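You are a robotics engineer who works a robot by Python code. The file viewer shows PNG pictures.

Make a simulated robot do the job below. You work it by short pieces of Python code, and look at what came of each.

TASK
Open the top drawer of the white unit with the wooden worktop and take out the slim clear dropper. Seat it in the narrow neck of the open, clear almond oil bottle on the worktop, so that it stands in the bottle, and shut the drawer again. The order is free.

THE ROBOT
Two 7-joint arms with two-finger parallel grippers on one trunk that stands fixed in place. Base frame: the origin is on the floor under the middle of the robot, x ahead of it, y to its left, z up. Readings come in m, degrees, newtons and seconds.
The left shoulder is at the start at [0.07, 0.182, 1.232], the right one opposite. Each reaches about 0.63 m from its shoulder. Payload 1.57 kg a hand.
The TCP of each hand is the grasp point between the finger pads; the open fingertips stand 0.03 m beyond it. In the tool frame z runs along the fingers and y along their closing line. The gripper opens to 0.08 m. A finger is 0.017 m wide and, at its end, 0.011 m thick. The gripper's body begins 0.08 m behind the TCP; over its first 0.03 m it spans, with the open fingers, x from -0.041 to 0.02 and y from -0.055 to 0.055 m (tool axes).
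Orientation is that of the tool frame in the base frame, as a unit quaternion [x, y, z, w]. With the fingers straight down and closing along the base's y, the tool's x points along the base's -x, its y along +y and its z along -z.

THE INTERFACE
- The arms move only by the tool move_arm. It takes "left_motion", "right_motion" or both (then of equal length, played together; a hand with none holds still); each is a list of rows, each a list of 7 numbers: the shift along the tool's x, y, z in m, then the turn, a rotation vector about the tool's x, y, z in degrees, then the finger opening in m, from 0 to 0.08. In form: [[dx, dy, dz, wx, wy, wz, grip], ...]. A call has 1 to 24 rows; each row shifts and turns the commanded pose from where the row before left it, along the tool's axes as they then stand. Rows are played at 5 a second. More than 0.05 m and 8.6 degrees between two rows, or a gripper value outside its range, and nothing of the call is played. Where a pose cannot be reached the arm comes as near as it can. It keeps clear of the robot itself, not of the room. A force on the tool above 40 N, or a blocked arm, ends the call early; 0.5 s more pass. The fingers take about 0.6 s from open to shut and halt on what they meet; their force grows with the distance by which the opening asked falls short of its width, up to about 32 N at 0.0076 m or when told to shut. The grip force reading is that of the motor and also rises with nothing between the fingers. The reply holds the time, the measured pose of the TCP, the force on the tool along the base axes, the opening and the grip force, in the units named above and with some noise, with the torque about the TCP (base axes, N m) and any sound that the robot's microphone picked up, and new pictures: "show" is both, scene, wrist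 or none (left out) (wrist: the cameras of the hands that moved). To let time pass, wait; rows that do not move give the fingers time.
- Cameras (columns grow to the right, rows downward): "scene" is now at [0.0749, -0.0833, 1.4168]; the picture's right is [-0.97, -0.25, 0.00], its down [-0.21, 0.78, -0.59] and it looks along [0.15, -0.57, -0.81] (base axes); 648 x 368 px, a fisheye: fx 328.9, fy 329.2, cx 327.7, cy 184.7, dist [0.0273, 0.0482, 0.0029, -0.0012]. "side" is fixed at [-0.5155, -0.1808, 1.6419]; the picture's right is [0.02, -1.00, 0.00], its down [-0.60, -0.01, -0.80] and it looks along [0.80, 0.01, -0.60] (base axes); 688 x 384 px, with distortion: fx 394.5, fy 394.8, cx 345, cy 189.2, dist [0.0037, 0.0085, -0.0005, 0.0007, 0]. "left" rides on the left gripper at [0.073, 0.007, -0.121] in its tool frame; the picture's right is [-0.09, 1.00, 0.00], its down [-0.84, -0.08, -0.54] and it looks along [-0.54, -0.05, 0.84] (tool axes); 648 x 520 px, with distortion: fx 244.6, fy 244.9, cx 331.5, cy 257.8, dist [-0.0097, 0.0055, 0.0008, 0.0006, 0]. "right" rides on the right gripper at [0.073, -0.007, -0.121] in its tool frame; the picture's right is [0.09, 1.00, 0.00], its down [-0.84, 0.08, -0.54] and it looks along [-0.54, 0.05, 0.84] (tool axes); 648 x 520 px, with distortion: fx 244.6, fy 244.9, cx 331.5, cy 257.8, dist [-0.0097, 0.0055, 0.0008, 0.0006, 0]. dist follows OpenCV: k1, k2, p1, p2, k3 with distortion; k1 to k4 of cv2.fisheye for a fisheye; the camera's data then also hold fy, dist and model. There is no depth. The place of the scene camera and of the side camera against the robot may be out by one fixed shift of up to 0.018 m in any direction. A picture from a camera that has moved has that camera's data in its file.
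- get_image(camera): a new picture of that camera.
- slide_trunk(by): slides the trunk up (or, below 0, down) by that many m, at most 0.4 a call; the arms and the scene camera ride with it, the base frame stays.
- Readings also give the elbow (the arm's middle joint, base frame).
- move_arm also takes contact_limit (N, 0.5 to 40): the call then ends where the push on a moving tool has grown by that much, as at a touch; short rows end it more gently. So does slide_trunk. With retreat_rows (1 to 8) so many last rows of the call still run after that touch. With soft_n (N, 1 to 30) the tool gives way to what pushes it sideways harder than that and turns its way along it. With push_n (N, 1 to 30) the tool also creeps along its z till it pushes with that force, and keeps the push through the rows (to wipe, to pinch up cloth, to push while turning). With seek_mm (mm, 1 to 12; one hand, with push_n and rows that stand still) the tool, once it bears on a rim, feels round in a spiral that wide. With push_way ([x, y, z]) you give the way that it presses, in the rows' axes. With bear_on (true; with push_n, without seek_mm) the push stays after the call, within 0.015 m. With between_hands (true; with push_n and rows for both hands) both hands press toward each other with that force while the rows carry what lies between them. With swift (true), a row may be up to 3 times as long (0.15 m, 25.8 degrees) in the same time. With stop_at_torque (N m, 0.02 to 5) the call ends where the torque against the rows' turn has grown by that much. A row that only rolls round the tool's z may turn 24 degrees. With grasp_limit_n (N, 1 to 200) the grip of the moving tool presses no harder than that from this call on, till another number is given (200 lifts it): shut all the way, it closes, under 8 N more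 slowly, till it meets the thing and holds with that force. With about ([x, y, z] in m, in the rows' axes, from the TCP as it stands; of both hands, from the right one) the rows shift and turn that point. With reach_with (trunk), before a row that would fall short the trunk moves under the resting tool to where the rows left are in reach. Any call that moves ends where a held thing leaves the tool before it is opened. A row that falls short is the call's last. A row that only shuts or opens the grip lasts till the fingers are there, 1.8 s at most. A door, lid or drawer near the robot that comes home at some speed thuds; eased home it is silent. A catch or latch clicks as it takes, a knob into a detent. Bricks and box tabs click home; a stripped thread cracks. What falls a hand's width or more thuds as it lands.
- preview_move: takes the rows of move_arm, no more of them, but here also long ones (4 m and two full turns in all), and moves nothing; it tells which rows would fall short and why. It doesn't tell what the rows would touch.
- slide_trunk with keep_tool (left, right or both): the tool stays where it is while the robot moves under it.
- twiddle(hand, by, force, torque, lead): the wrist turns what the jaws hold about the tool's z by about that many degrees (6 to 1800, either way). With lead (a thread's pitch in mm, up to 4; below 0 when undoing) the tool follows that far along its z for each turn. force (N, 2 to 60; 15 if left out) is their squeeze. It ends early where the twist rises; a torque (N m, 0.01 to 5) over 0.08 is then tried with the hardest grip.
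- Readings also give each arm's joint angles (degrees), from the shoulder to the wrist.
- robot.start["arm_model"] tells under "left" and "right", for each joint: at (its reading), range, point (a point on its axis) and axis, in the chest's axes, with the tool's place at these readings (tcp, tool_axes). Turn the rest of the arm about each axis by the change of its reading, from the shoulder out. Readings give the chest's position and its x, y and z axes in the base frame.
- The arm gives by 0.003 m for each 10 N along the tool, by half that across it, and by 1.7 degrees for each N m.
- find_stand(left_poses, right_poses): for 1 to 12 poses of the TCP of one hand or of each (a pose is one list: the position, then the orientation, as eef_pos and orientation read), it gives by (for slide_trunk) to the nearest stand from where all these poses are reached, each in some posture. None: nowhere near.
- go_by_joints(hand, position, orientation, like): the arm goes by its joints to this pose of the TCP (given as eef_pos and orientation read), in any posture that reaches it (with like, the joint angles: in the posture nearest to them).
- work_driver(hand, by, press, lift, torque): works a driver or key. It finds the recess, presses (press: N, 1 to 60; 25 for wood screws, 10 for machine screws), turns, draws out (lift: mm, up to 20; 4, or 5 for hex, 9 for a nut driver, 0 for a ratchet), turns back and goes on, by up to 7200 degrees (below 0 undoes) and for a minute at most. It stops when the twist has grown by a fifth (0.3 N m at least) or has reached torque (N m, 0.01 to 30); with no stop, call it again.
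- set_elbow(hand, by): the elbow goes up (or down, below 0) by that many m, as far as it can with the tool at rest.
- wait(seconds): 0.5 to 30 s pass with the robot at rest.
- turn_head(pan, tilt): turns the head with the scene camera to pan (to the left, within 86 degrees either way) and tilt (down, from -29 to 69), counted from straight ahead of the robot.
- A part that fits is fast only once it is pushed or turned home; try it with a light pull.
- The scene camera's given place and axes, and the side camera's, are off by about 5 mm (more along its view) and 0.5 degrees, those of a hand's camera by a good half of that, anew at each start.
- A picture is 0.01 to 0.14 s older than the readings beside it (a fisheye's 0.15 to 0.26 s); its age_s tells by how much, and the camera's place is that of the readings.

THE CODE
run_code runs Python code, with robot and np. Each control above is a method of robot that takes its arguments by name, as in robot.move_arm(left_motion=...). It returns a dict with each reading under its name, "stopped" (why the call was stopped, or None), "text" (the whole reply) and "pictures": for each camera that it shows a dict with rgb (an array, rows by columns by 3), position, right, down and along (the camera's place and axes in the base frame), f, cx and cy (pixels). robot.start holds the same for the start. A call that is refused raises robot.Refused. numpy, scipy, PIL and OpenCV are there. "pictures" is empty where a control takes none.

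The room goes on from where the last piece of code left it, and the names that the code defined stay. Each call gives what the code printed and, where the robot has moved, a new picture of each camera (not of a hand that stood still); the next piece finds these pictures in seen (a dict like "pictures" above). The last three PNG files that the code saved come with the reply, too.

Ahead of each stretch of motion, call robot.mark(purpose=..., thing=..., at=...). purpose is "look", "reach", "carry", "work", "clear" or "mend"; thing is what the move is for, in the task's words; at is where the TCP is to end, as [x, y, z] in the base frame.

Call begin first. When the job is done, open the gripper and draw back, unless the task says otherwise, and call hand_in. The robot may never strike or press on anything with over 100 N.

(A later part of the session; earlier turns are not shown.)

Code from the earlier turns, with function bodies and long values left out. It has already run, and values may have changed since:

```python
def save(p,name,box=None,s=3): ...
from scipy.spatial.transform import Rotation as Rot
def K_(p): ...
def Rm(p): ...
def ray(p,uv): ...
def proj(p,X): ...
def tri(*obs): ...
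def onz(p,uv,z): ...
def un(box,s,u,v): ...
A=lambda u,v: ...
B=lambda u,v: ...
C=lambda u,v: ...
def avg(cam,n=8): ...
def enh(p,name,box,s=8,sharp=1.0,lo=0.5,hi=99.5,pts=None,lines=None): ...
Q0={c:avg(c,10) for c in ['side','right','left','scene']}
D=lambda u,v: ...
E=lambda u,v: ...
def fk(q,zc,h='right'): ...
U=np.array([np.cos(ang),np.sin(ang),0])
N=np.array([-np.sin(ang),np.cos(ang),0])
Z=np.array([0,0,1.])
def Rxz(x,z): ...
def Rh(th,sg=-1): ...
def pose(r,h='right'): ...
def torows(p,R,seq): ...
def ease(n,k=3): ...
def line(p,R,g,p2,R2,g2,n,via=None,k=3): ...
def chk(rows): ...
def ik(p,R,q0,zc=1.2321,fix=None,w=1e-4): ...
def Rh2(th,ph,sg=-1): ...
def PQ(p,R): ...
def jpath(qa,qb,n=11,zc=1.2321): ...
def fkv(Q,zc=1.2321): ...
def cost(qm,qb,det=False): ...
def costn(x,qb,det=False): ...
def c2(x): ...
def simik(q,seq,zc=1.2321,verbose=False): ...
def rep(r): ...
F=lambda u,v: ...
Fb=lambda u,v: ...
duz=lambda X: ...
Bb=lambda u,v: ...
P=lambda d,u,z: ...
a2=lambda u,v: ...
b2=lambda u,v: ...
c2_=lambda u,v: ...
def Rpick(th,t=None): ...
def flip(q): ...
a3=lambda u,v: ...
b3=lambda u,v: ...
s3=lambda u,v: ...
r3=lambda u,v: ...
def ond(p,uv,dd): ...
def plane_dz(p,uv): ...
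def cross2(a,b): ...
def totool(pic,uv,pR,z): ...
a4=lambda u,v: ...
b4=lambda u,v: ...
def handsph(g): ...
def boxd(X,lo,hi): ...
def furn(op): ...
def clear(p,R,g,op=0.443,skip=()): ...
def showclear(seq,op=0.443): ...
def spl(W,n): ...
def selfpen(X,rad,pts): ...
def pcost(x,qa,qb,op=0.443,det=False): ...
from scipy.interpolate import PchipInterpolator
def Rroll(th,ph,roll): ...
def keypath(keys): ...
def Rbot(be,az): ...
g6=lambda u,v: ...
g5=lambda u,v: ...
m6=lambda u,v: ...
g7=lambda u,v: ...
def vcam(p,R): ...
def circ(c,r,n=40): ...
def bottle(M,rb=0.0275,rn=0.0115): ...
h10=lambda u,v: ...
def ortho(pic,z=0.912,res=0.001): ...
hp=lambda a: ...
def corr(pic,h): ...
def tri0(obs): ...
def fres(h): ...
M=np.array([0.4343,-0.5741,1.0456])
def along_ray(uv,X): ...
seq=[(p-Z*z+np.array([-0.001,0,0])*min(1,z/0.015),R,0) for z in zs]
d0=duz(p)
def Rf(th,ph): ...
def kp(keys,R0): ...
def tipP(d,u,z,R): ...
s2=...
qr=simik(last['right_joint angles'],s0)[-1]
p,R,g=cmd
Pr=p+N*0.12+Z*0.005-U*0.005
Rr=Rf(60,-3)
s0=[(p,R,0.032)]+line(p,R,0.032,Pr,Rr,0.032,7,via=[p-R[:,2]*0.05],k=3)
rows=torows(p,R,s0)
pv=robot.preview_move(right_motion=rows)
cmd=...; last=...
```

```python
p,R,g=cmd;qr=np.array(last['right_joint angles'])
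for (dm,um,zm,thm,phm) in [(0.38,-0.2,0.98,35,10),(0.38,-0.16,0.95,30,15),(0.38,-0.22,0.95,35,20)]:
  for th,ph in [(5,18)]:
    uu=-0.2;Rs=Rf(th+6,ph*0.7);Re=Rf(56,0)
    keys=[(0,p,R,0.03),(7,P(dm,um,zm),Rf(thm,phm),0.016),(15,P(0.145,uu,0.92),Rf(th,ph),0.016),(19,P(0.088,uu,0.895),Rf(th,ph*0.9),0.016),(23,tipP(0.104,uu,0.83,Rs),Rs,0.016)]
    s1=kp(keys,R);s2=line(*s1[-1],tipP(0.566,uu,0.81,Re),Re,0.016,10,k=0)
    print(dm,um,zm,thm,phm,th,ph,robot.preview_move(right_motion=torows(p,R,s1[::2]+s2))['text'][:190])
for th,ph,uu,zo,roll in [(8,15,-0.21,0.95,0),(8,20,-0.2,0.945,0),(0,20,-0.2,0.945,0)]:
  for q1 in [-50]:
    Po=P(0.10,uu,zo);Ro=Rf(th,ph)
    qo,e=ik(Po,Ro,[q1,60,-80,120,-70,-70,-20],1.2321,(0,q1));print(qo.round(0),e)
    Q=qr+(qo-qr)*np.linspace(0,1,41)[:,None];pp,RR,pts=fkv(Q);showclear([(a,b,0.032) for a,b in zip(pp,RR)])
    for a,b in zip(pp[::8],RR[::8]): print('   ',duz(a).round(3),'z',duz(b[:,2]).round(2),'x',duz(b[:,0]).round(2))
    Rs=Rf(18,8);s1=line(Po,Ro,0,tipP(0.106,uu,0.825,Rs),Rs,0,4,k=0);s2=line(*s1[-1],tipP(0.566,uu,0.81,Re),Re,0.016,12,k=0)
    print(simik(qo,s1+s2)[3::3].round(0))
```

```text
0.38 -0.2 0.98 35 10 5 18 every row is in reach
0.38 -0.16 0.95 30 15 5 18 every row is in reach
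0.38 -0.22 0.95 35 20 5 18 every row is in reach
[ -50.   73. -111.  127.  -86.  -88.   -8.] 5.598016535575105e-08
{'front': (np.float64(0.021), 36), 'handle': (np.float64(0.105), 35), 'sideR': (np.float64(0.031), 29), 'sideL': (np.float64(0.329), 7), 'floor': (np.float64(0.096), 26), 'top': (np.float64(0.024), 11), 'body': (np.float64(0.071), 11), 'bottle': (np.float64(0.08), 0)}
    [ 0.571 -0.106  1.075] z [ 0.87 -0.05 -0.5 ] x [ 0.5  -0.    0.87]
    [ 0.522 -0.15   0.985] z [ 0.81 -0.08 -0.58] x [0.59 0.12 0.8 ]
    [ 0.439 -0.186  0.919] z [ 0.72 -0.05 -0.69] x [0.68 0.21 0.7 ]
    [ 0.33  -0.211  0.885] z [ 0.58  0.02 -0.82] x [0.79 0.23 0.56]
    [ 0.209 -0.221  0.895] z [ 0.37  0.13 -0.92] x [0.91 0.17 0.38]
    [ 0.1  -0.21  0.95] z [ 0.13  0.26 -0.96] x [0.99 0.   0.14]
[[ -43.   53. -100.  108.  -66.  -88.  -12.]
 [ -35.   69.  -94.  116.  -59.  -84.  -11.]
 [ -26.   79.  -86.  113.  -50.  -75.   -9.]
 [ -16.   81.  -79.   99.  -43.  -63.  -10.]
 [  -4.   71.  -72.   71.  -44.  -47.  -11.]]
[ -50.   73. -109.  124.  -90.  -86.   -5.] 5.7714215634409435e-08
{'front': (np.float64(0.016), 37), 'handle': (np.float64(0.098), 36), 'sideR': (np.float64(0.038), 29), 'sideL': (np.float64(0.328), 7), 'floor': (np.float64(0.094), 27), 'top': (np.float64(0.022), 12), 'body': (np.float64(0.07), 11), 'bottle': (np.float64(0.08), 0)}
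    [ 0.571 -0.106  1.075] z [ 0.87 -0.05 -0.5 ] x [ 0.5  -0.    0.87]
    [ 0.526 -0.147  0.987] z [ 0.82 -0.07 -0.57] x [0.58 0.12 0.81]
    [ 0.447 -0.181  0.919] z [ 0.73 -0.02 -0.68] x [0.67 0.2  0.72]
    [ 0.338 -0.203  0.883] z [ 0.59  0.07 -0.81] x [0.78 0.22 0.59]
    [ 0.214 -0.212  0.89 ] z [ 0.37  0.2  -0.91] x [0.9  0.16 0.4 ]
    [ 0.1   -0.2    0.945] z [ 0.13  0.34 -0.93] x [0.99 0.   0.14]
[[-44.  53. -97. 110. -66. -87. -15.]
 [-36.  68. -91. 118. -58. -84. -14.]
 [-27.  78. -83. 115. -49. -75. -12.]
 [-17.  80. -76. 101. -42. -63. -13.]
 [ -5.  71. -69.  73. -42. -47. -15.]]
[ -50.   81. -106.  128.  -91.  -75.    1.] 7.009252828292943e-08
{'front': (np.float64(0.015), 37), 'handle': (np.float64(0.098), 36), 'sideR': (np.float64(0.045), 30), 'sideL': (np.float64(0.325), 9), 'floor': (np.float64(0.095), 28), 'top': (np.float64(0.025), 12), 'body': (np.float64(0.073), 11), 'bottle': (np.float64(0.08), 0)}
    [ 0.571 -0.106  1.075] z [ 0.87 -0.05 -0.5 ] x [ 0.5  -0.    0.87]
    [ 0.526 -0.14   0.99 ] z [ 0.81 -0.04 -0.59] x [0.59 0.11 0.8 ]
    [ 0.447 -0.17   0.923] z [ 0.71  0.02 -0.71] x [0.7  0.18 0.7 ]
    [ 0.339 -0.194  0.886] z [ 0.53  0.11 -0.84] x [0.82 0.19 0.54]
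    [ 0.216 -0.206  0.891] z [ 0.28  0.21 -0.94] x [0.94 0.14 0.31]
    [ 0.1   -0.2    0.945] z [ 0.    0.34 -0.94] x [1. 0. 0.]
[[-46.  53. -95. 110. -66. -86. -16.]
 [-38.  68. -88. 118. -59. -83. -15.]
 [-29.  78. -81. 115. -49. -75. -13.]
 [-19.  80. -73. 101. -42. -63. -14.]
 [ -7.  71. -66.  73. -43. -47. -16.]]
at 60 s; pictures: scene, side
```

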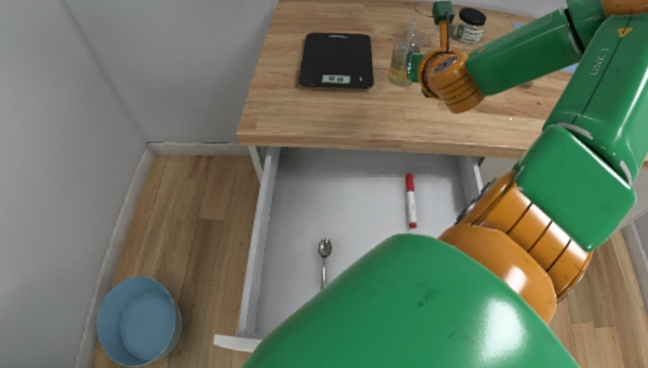

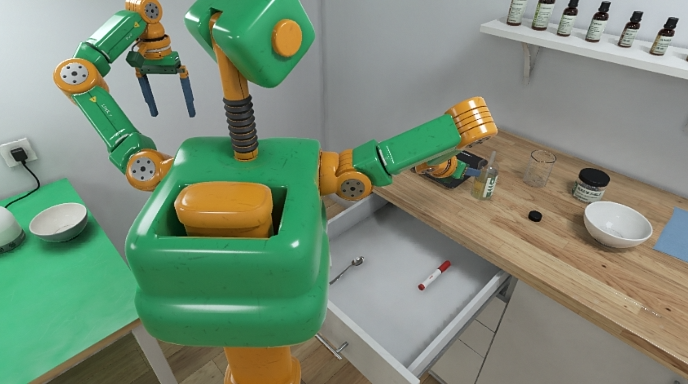

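```python
uu=-0.2;Rs=Rf(12,12.6);Re=Rf(56,0)
keys=[(0,p,R,0.032),(1,p+N*0.012-Z*0.003,R,0.03),(8,P(0.38,-0.2,0.98),Rf(35,10),0.02),(15,P(0.145,uu,0.924),Rf(5,18),0.02),(19,P(0.088,uu,0.897),Rf(5,16),0.02),(24,tipP(0.104,uu,0.825,Rs),Rs,0.02)]
s1=kp(keys,R);rows=torows(p,R,s1);chk(rows);showclear(s1)
print([round(float(clear(a[None],b[None],g)[0]['front'].min()),3) for a,b,g in s1[12:]])
s2=line(*s1[-1],tipP(0.566,uu,0.81,Re),Re,0.02,10,k=0)
pv=robot.preview_move(right_motion=rows);pv2=robot.preview_move(right_motion=torows(p,R,s1[1::2]+s2));print(pv['text'],pv2['text'])
if 'every row' in pv['text'] and 'every row' in pv2['text']:
    robot.mark(purpose='reach',thing='top drawer',at=s1[-1][0].tolist())
    last=robot.move_arm(right_motion=rows);rep(last);cmd=s1[-1];print(pose(last)[0]-cmd[0])
```

```text
24 rows, max step 0.0393 5.88
{'front': (np.float64(0.011), 23), 'handle': (np.float64(0.046), 23), 'sideR': (np.float64(0.048), 23), 'sideL': (np.float64(0.339), 0), 'floor': (np.float64(0.065), 23), 'top': (np.float64(0.095), 4), 'body': (np.float64(0.141), 4), 'bottle': (np.float64(0.092), 0)}
[0.067, 0.038, 0.021, 0.014, 0.012, 0.02, 0.024, 0.023, 0.022, 0.02, 0.016, 0.011]
every row is in reach every row is in reach
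{'stopped': None, 't': 66.0, 'right_eef_pos': [-0.0765, -0.2152, 0.8532], 'right_orientation': [0.918, -0.367, 0.138, -0.062], 'right_wrist_force': [0.5, 0.0, 0.7], 'right_wrist_torque': [0.0, 0.02, -0.04], 'right_finger_gap': 0.0201, 'right_gripper_force': 0.0, 'right_joint angles': [-27.6, 56.9, -118.1, 110.4, -65.1, -87.0, -4.5], 'right_elbow': [-0.0009, -0.3547, 1.1146], 'chest position': [-0.0002, -0.0004, 1.2311]}
{"right joints allow a turn about the tool's z of": [180.0, -170.0]}
[-0.0004  0.0004 -0.0004]
at 66 s; pictures: scene, right, side
```

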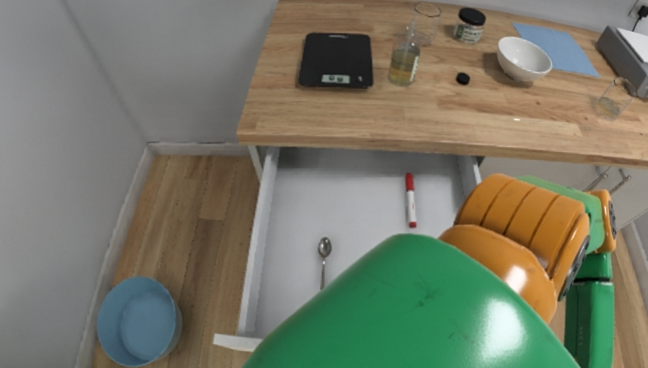

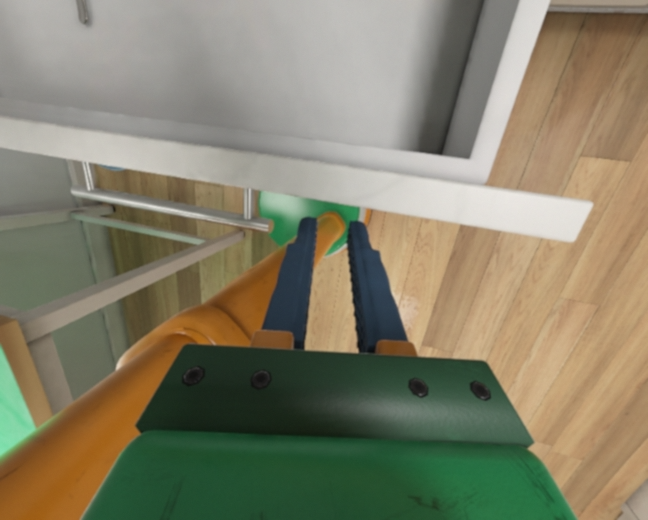

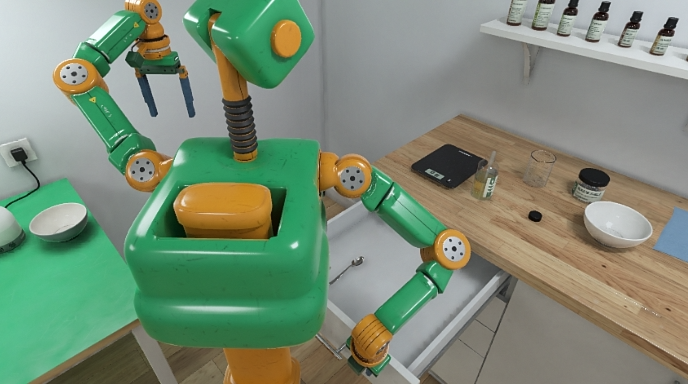

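```python
p,R,g=cmd;Re=Rf(58,0)
s2=line(p,R,g,tipP(0.535,uu,0.808,Re),Re,g,24,k=6);rows=torows(p,R,s2);chk(rows)
s3=[(tipP(0.535+x,uu,0.808,Re),Re,g) for x in np.cumsum([0.004]*4+[0.002]*10)]
print('top clearance',min(clear(a[None],b[None],c,0)[0]['top'].min() for a,b,c in s2+s3))
pv=robot.preview_move(right_motion=rows);pv2=robot.preview_move(right_motion=torows(p,R,s2[1::2]+s3[-1:]));print(pv['text'],pv2['text'])
if 'every row' in pv['text'] and 'every row' in pv2['text']:
    robot.mark(purpose='work',thing='top drawer',at=tipP(0.563,uu,0.808,Re).tolist())
    last=robot.move_arm(right_motion=rows);rep(last);cmd=s2[-1]
    if last['stopped'] is None:
        last=robot.move_arm(right_motion=torows(*cmd[:2],s3),contact_limit=10);rep(last)
    p,R=pose(last);print('tips',duz(p+R@[0.0068,0,0.03]))
```

```text
24 rows, max step 0.0224 2.58
top clearance 0.024098754772783365
every row is in reach every row is in reach
{'stopped': None, 't': 71.1, 'right_eef_pos': [0.2195, -0.4977, 0.8233], 'right_orientation': [0.81, -0.335, 0.446, 0.184], 'right_wrist_force': [-4.7, 2.7, 2.5], 'right_wrist_torque': [-0.04, 0.0, -0.08], 'right_finger_gap': 0.0204, 'right_gripper_force': 0.4, 'right_joint angles': [4.4, 70.6, -89.6, 79.1, -39.3, -60.8, -10.8], 'right_elbow': [0.0786, -0.3816, 1.1376], 'chest position': [-0.0003, 0.0005, 1.2313]}
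{"right joints allow a turn about the tool's z of": [190.0, -170.0]}
{'stopped': "stopped in row 14 (right hand): the force on the tool changed by as much as was asked; the commanded pose now lies on the row's line, as far along as the tool got", 't': 74.5, 'right_eef_pos': [0.2404, -0.5199, 0.8222], 'right_orientation': [0.81, -0.334, 0.446, 0.184], 'right_wrist_force': [-2.8, 0.7, -0.8], 'right_wrist_torque': [0.02, 0.03, -0.02], 'right_finger_gap': 0.0201, 'right_gripper_force': 0.0, 'right_joint angles': [7.3, 69.6, -88.0, 71.5, -40.0, -52.8, -9.8], 'right_elbow': [0.0817, -0.3788, 1.1358], 'chest position': [0.0006, -0.001, 1.2319]}
{"right joints allow a turn about the tool's z of": [190.0, -170.0], 'heard': 'click', 'stopped in row 14 (right hand)': "the force on the tool changed by as much as was asked; the commanded pose now lies on the row's line, as far along as the tool got"}
tips [ 0.5659 -0.1995  0.8119]
at 75 s; pictures: scene, right, side
```

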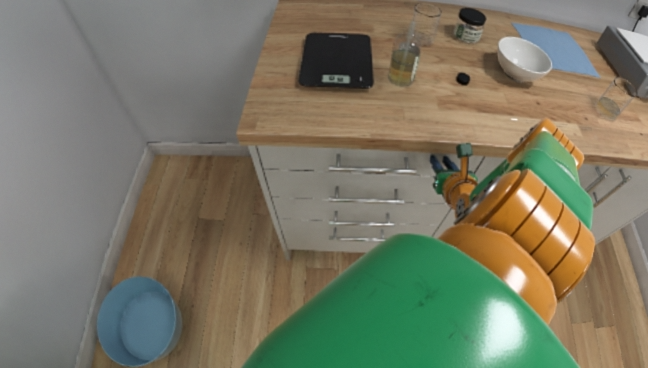

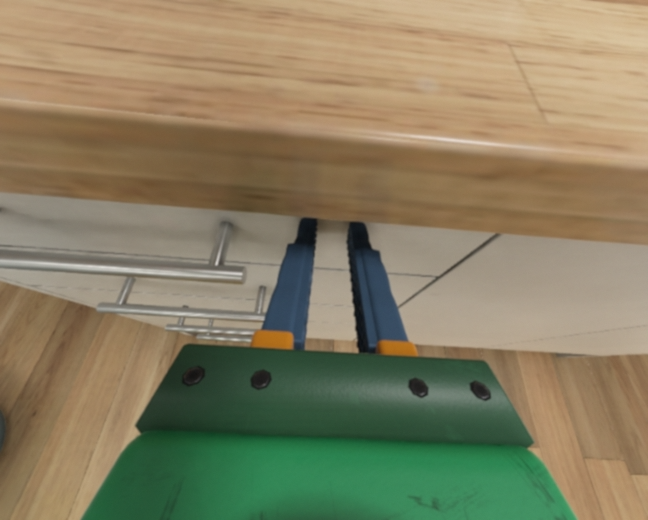

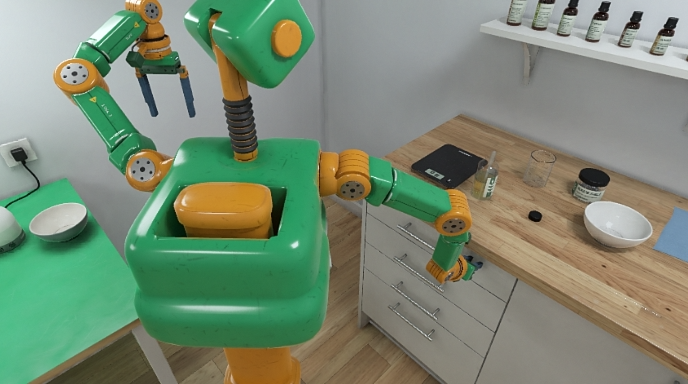

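```python
p,R=pose(last);Pe=p+N*0.11+Z*0.03
seq=line(p,R,0.02,Pe,R,0.08,7,k=3);rows=torows(p,R,seq)
for r_ in rows: r_[6]=min(0.08,r_[6])
pv=robot.preview_move(right_motion=rows);print(pv['text'])
robot.mark(purpose='clear',thing='top drawer',at=Pe.tolist())
last=robot.move_arm(right_motion=rows);rep(last)
Q15={c:avg(c,8) for c in ['scene','side','left']}
a=np.hstack([Q0['left']['rgb'][110:300,0:250],Q15['left']['rgb'][110:300,0:250]]);save(a,'a.png',None,3)
a=np.hstack([Q0['side']['rgb'][130:260,400:660],Q15['side']['rgb'][130:260,400:660]]);save(a,'b.png',None,3)
enh(Q15['scene'],'c.png',(230,0,560,260),4,0.5)
```

```text
every row is in reach
{'stopped': None, 't': 76.3, 'right_eef_pos': [0.1657, -0.444, 0.8536], 'right_orientation': [0.809, -0.334, 0.446, 0.186], 'right_wrist_force': [0.7, 1.0, -0.5], 'right_wrist_torque': [-0.01, 0.0, 0.0], 'right_finger_gap': 0.08, 'right_gripper_force': 0.1, 'right_joint angles': [-4.8, 75.2, -92.3, 101.7, -41.2, -82.0, -13.9], 'right_elbow': [0.0633, -0.3875, 1.1548], 'chest position': [0.0007, 0.0006, 1.2306]}
{"right joints allow a turn about the tool's z of": [190.0, -160.0]}
at 76 s; pictures: scene, right, side, a.png, b.png, c.png
```

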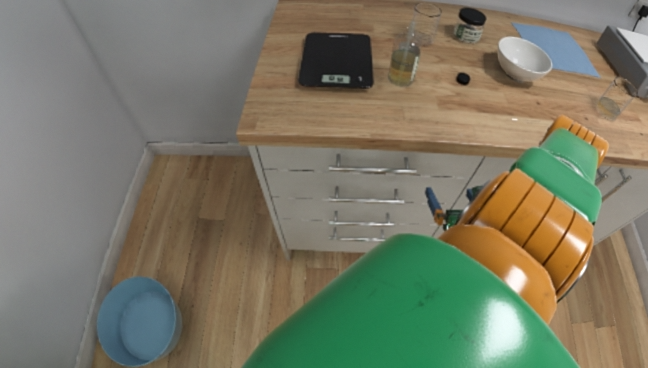

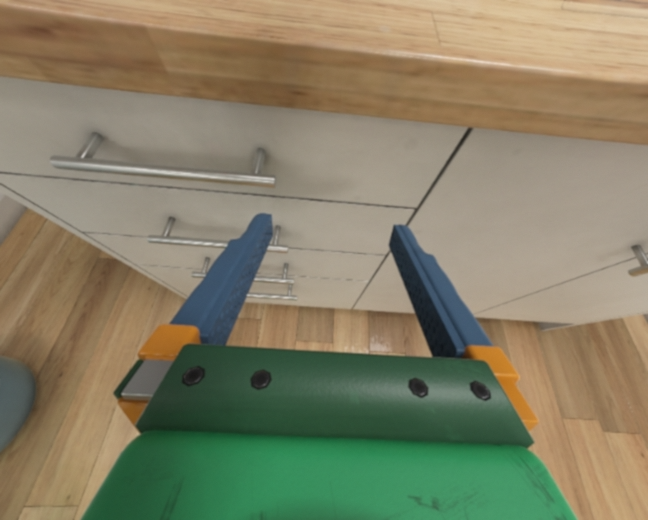

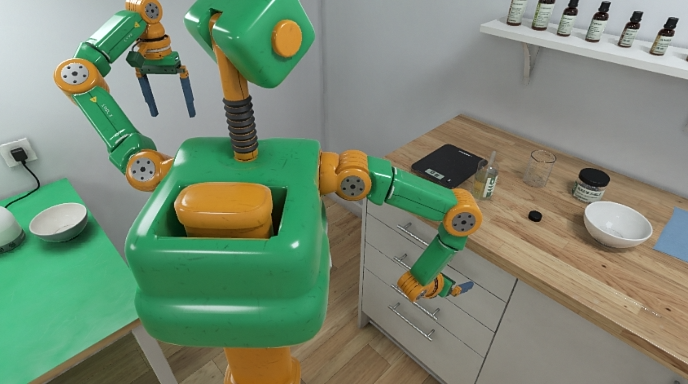

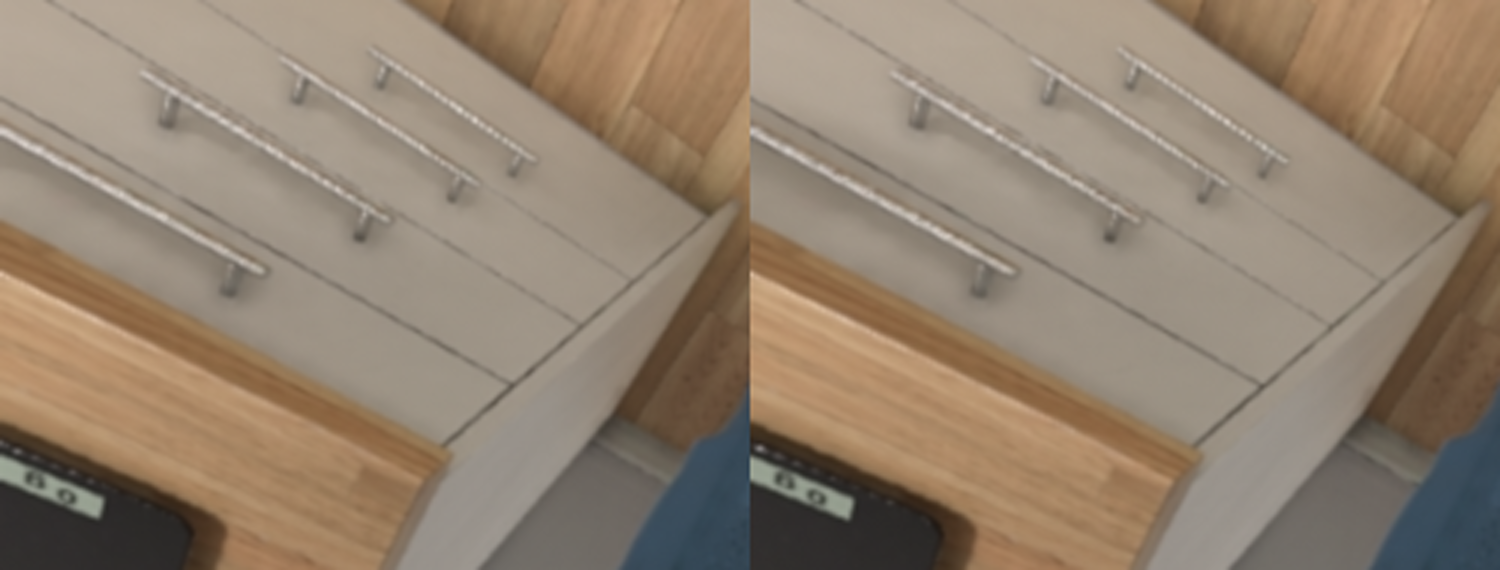

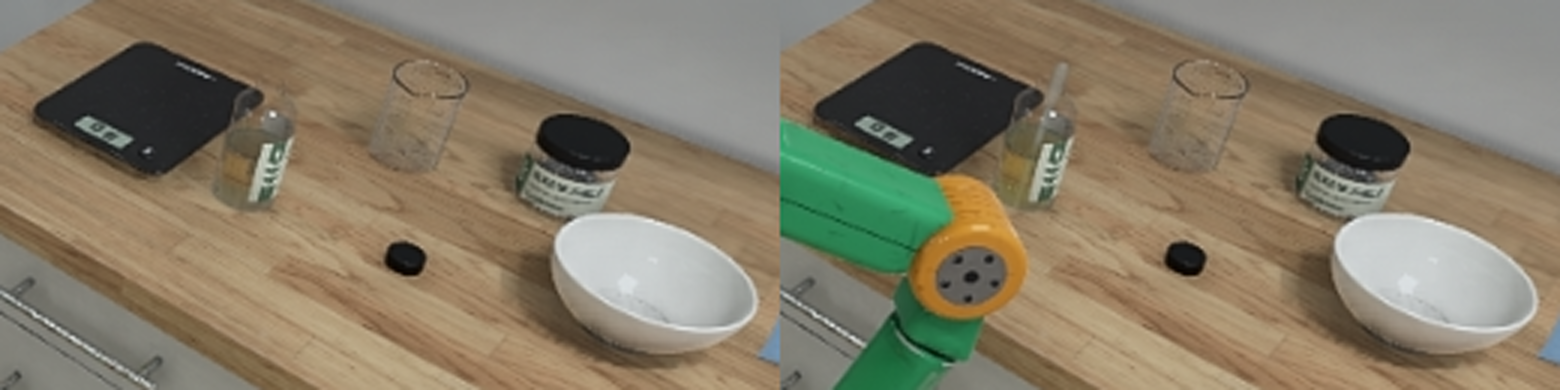

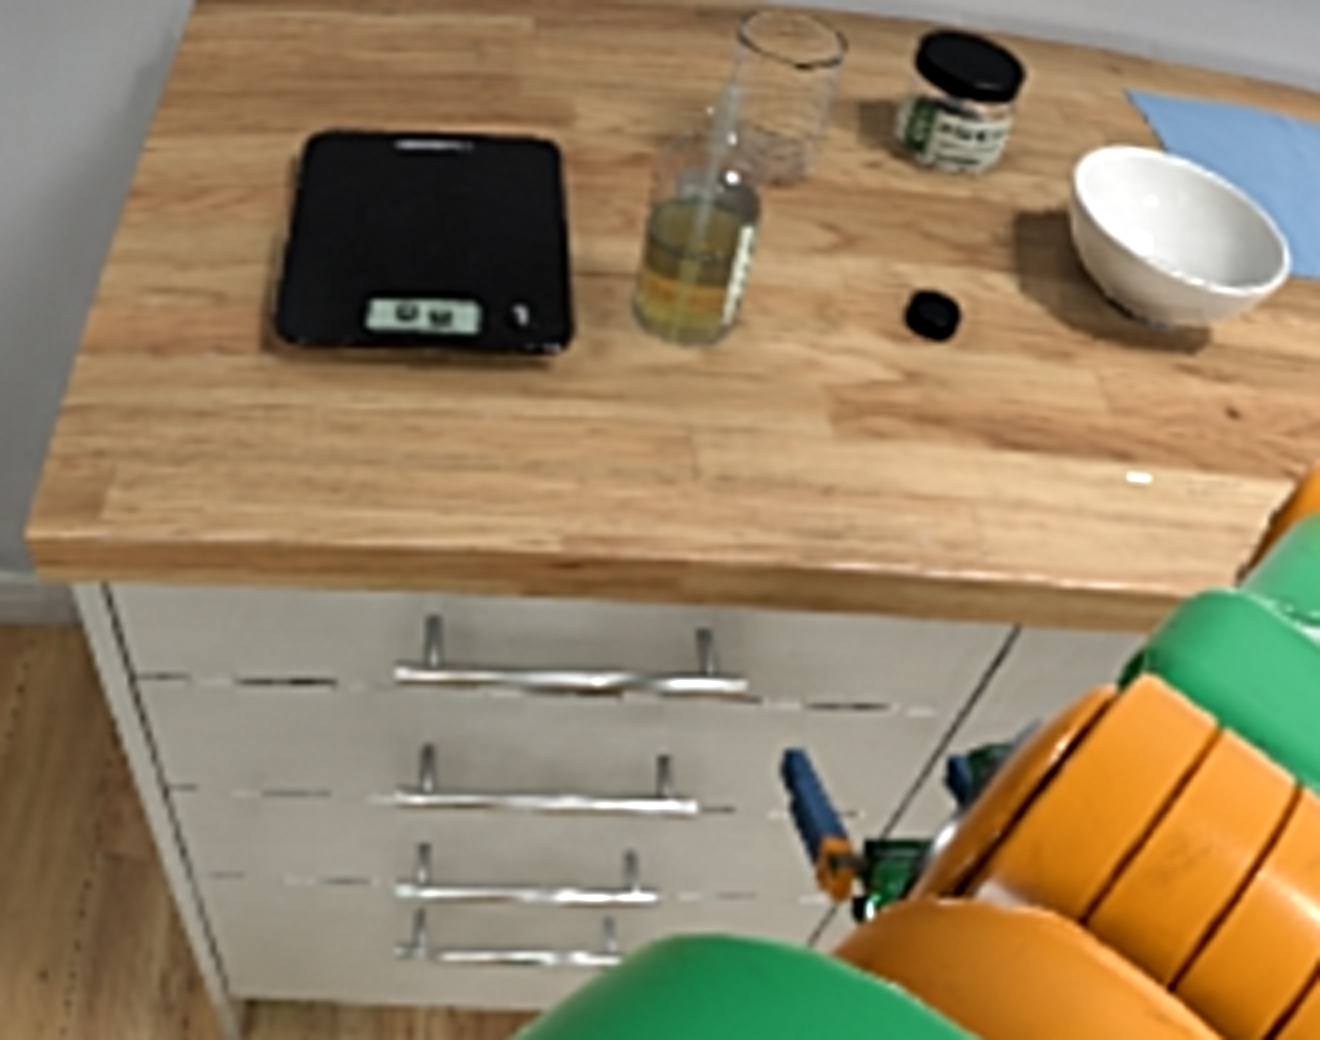

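Request:
hand_in()

```text
Handed in.
```

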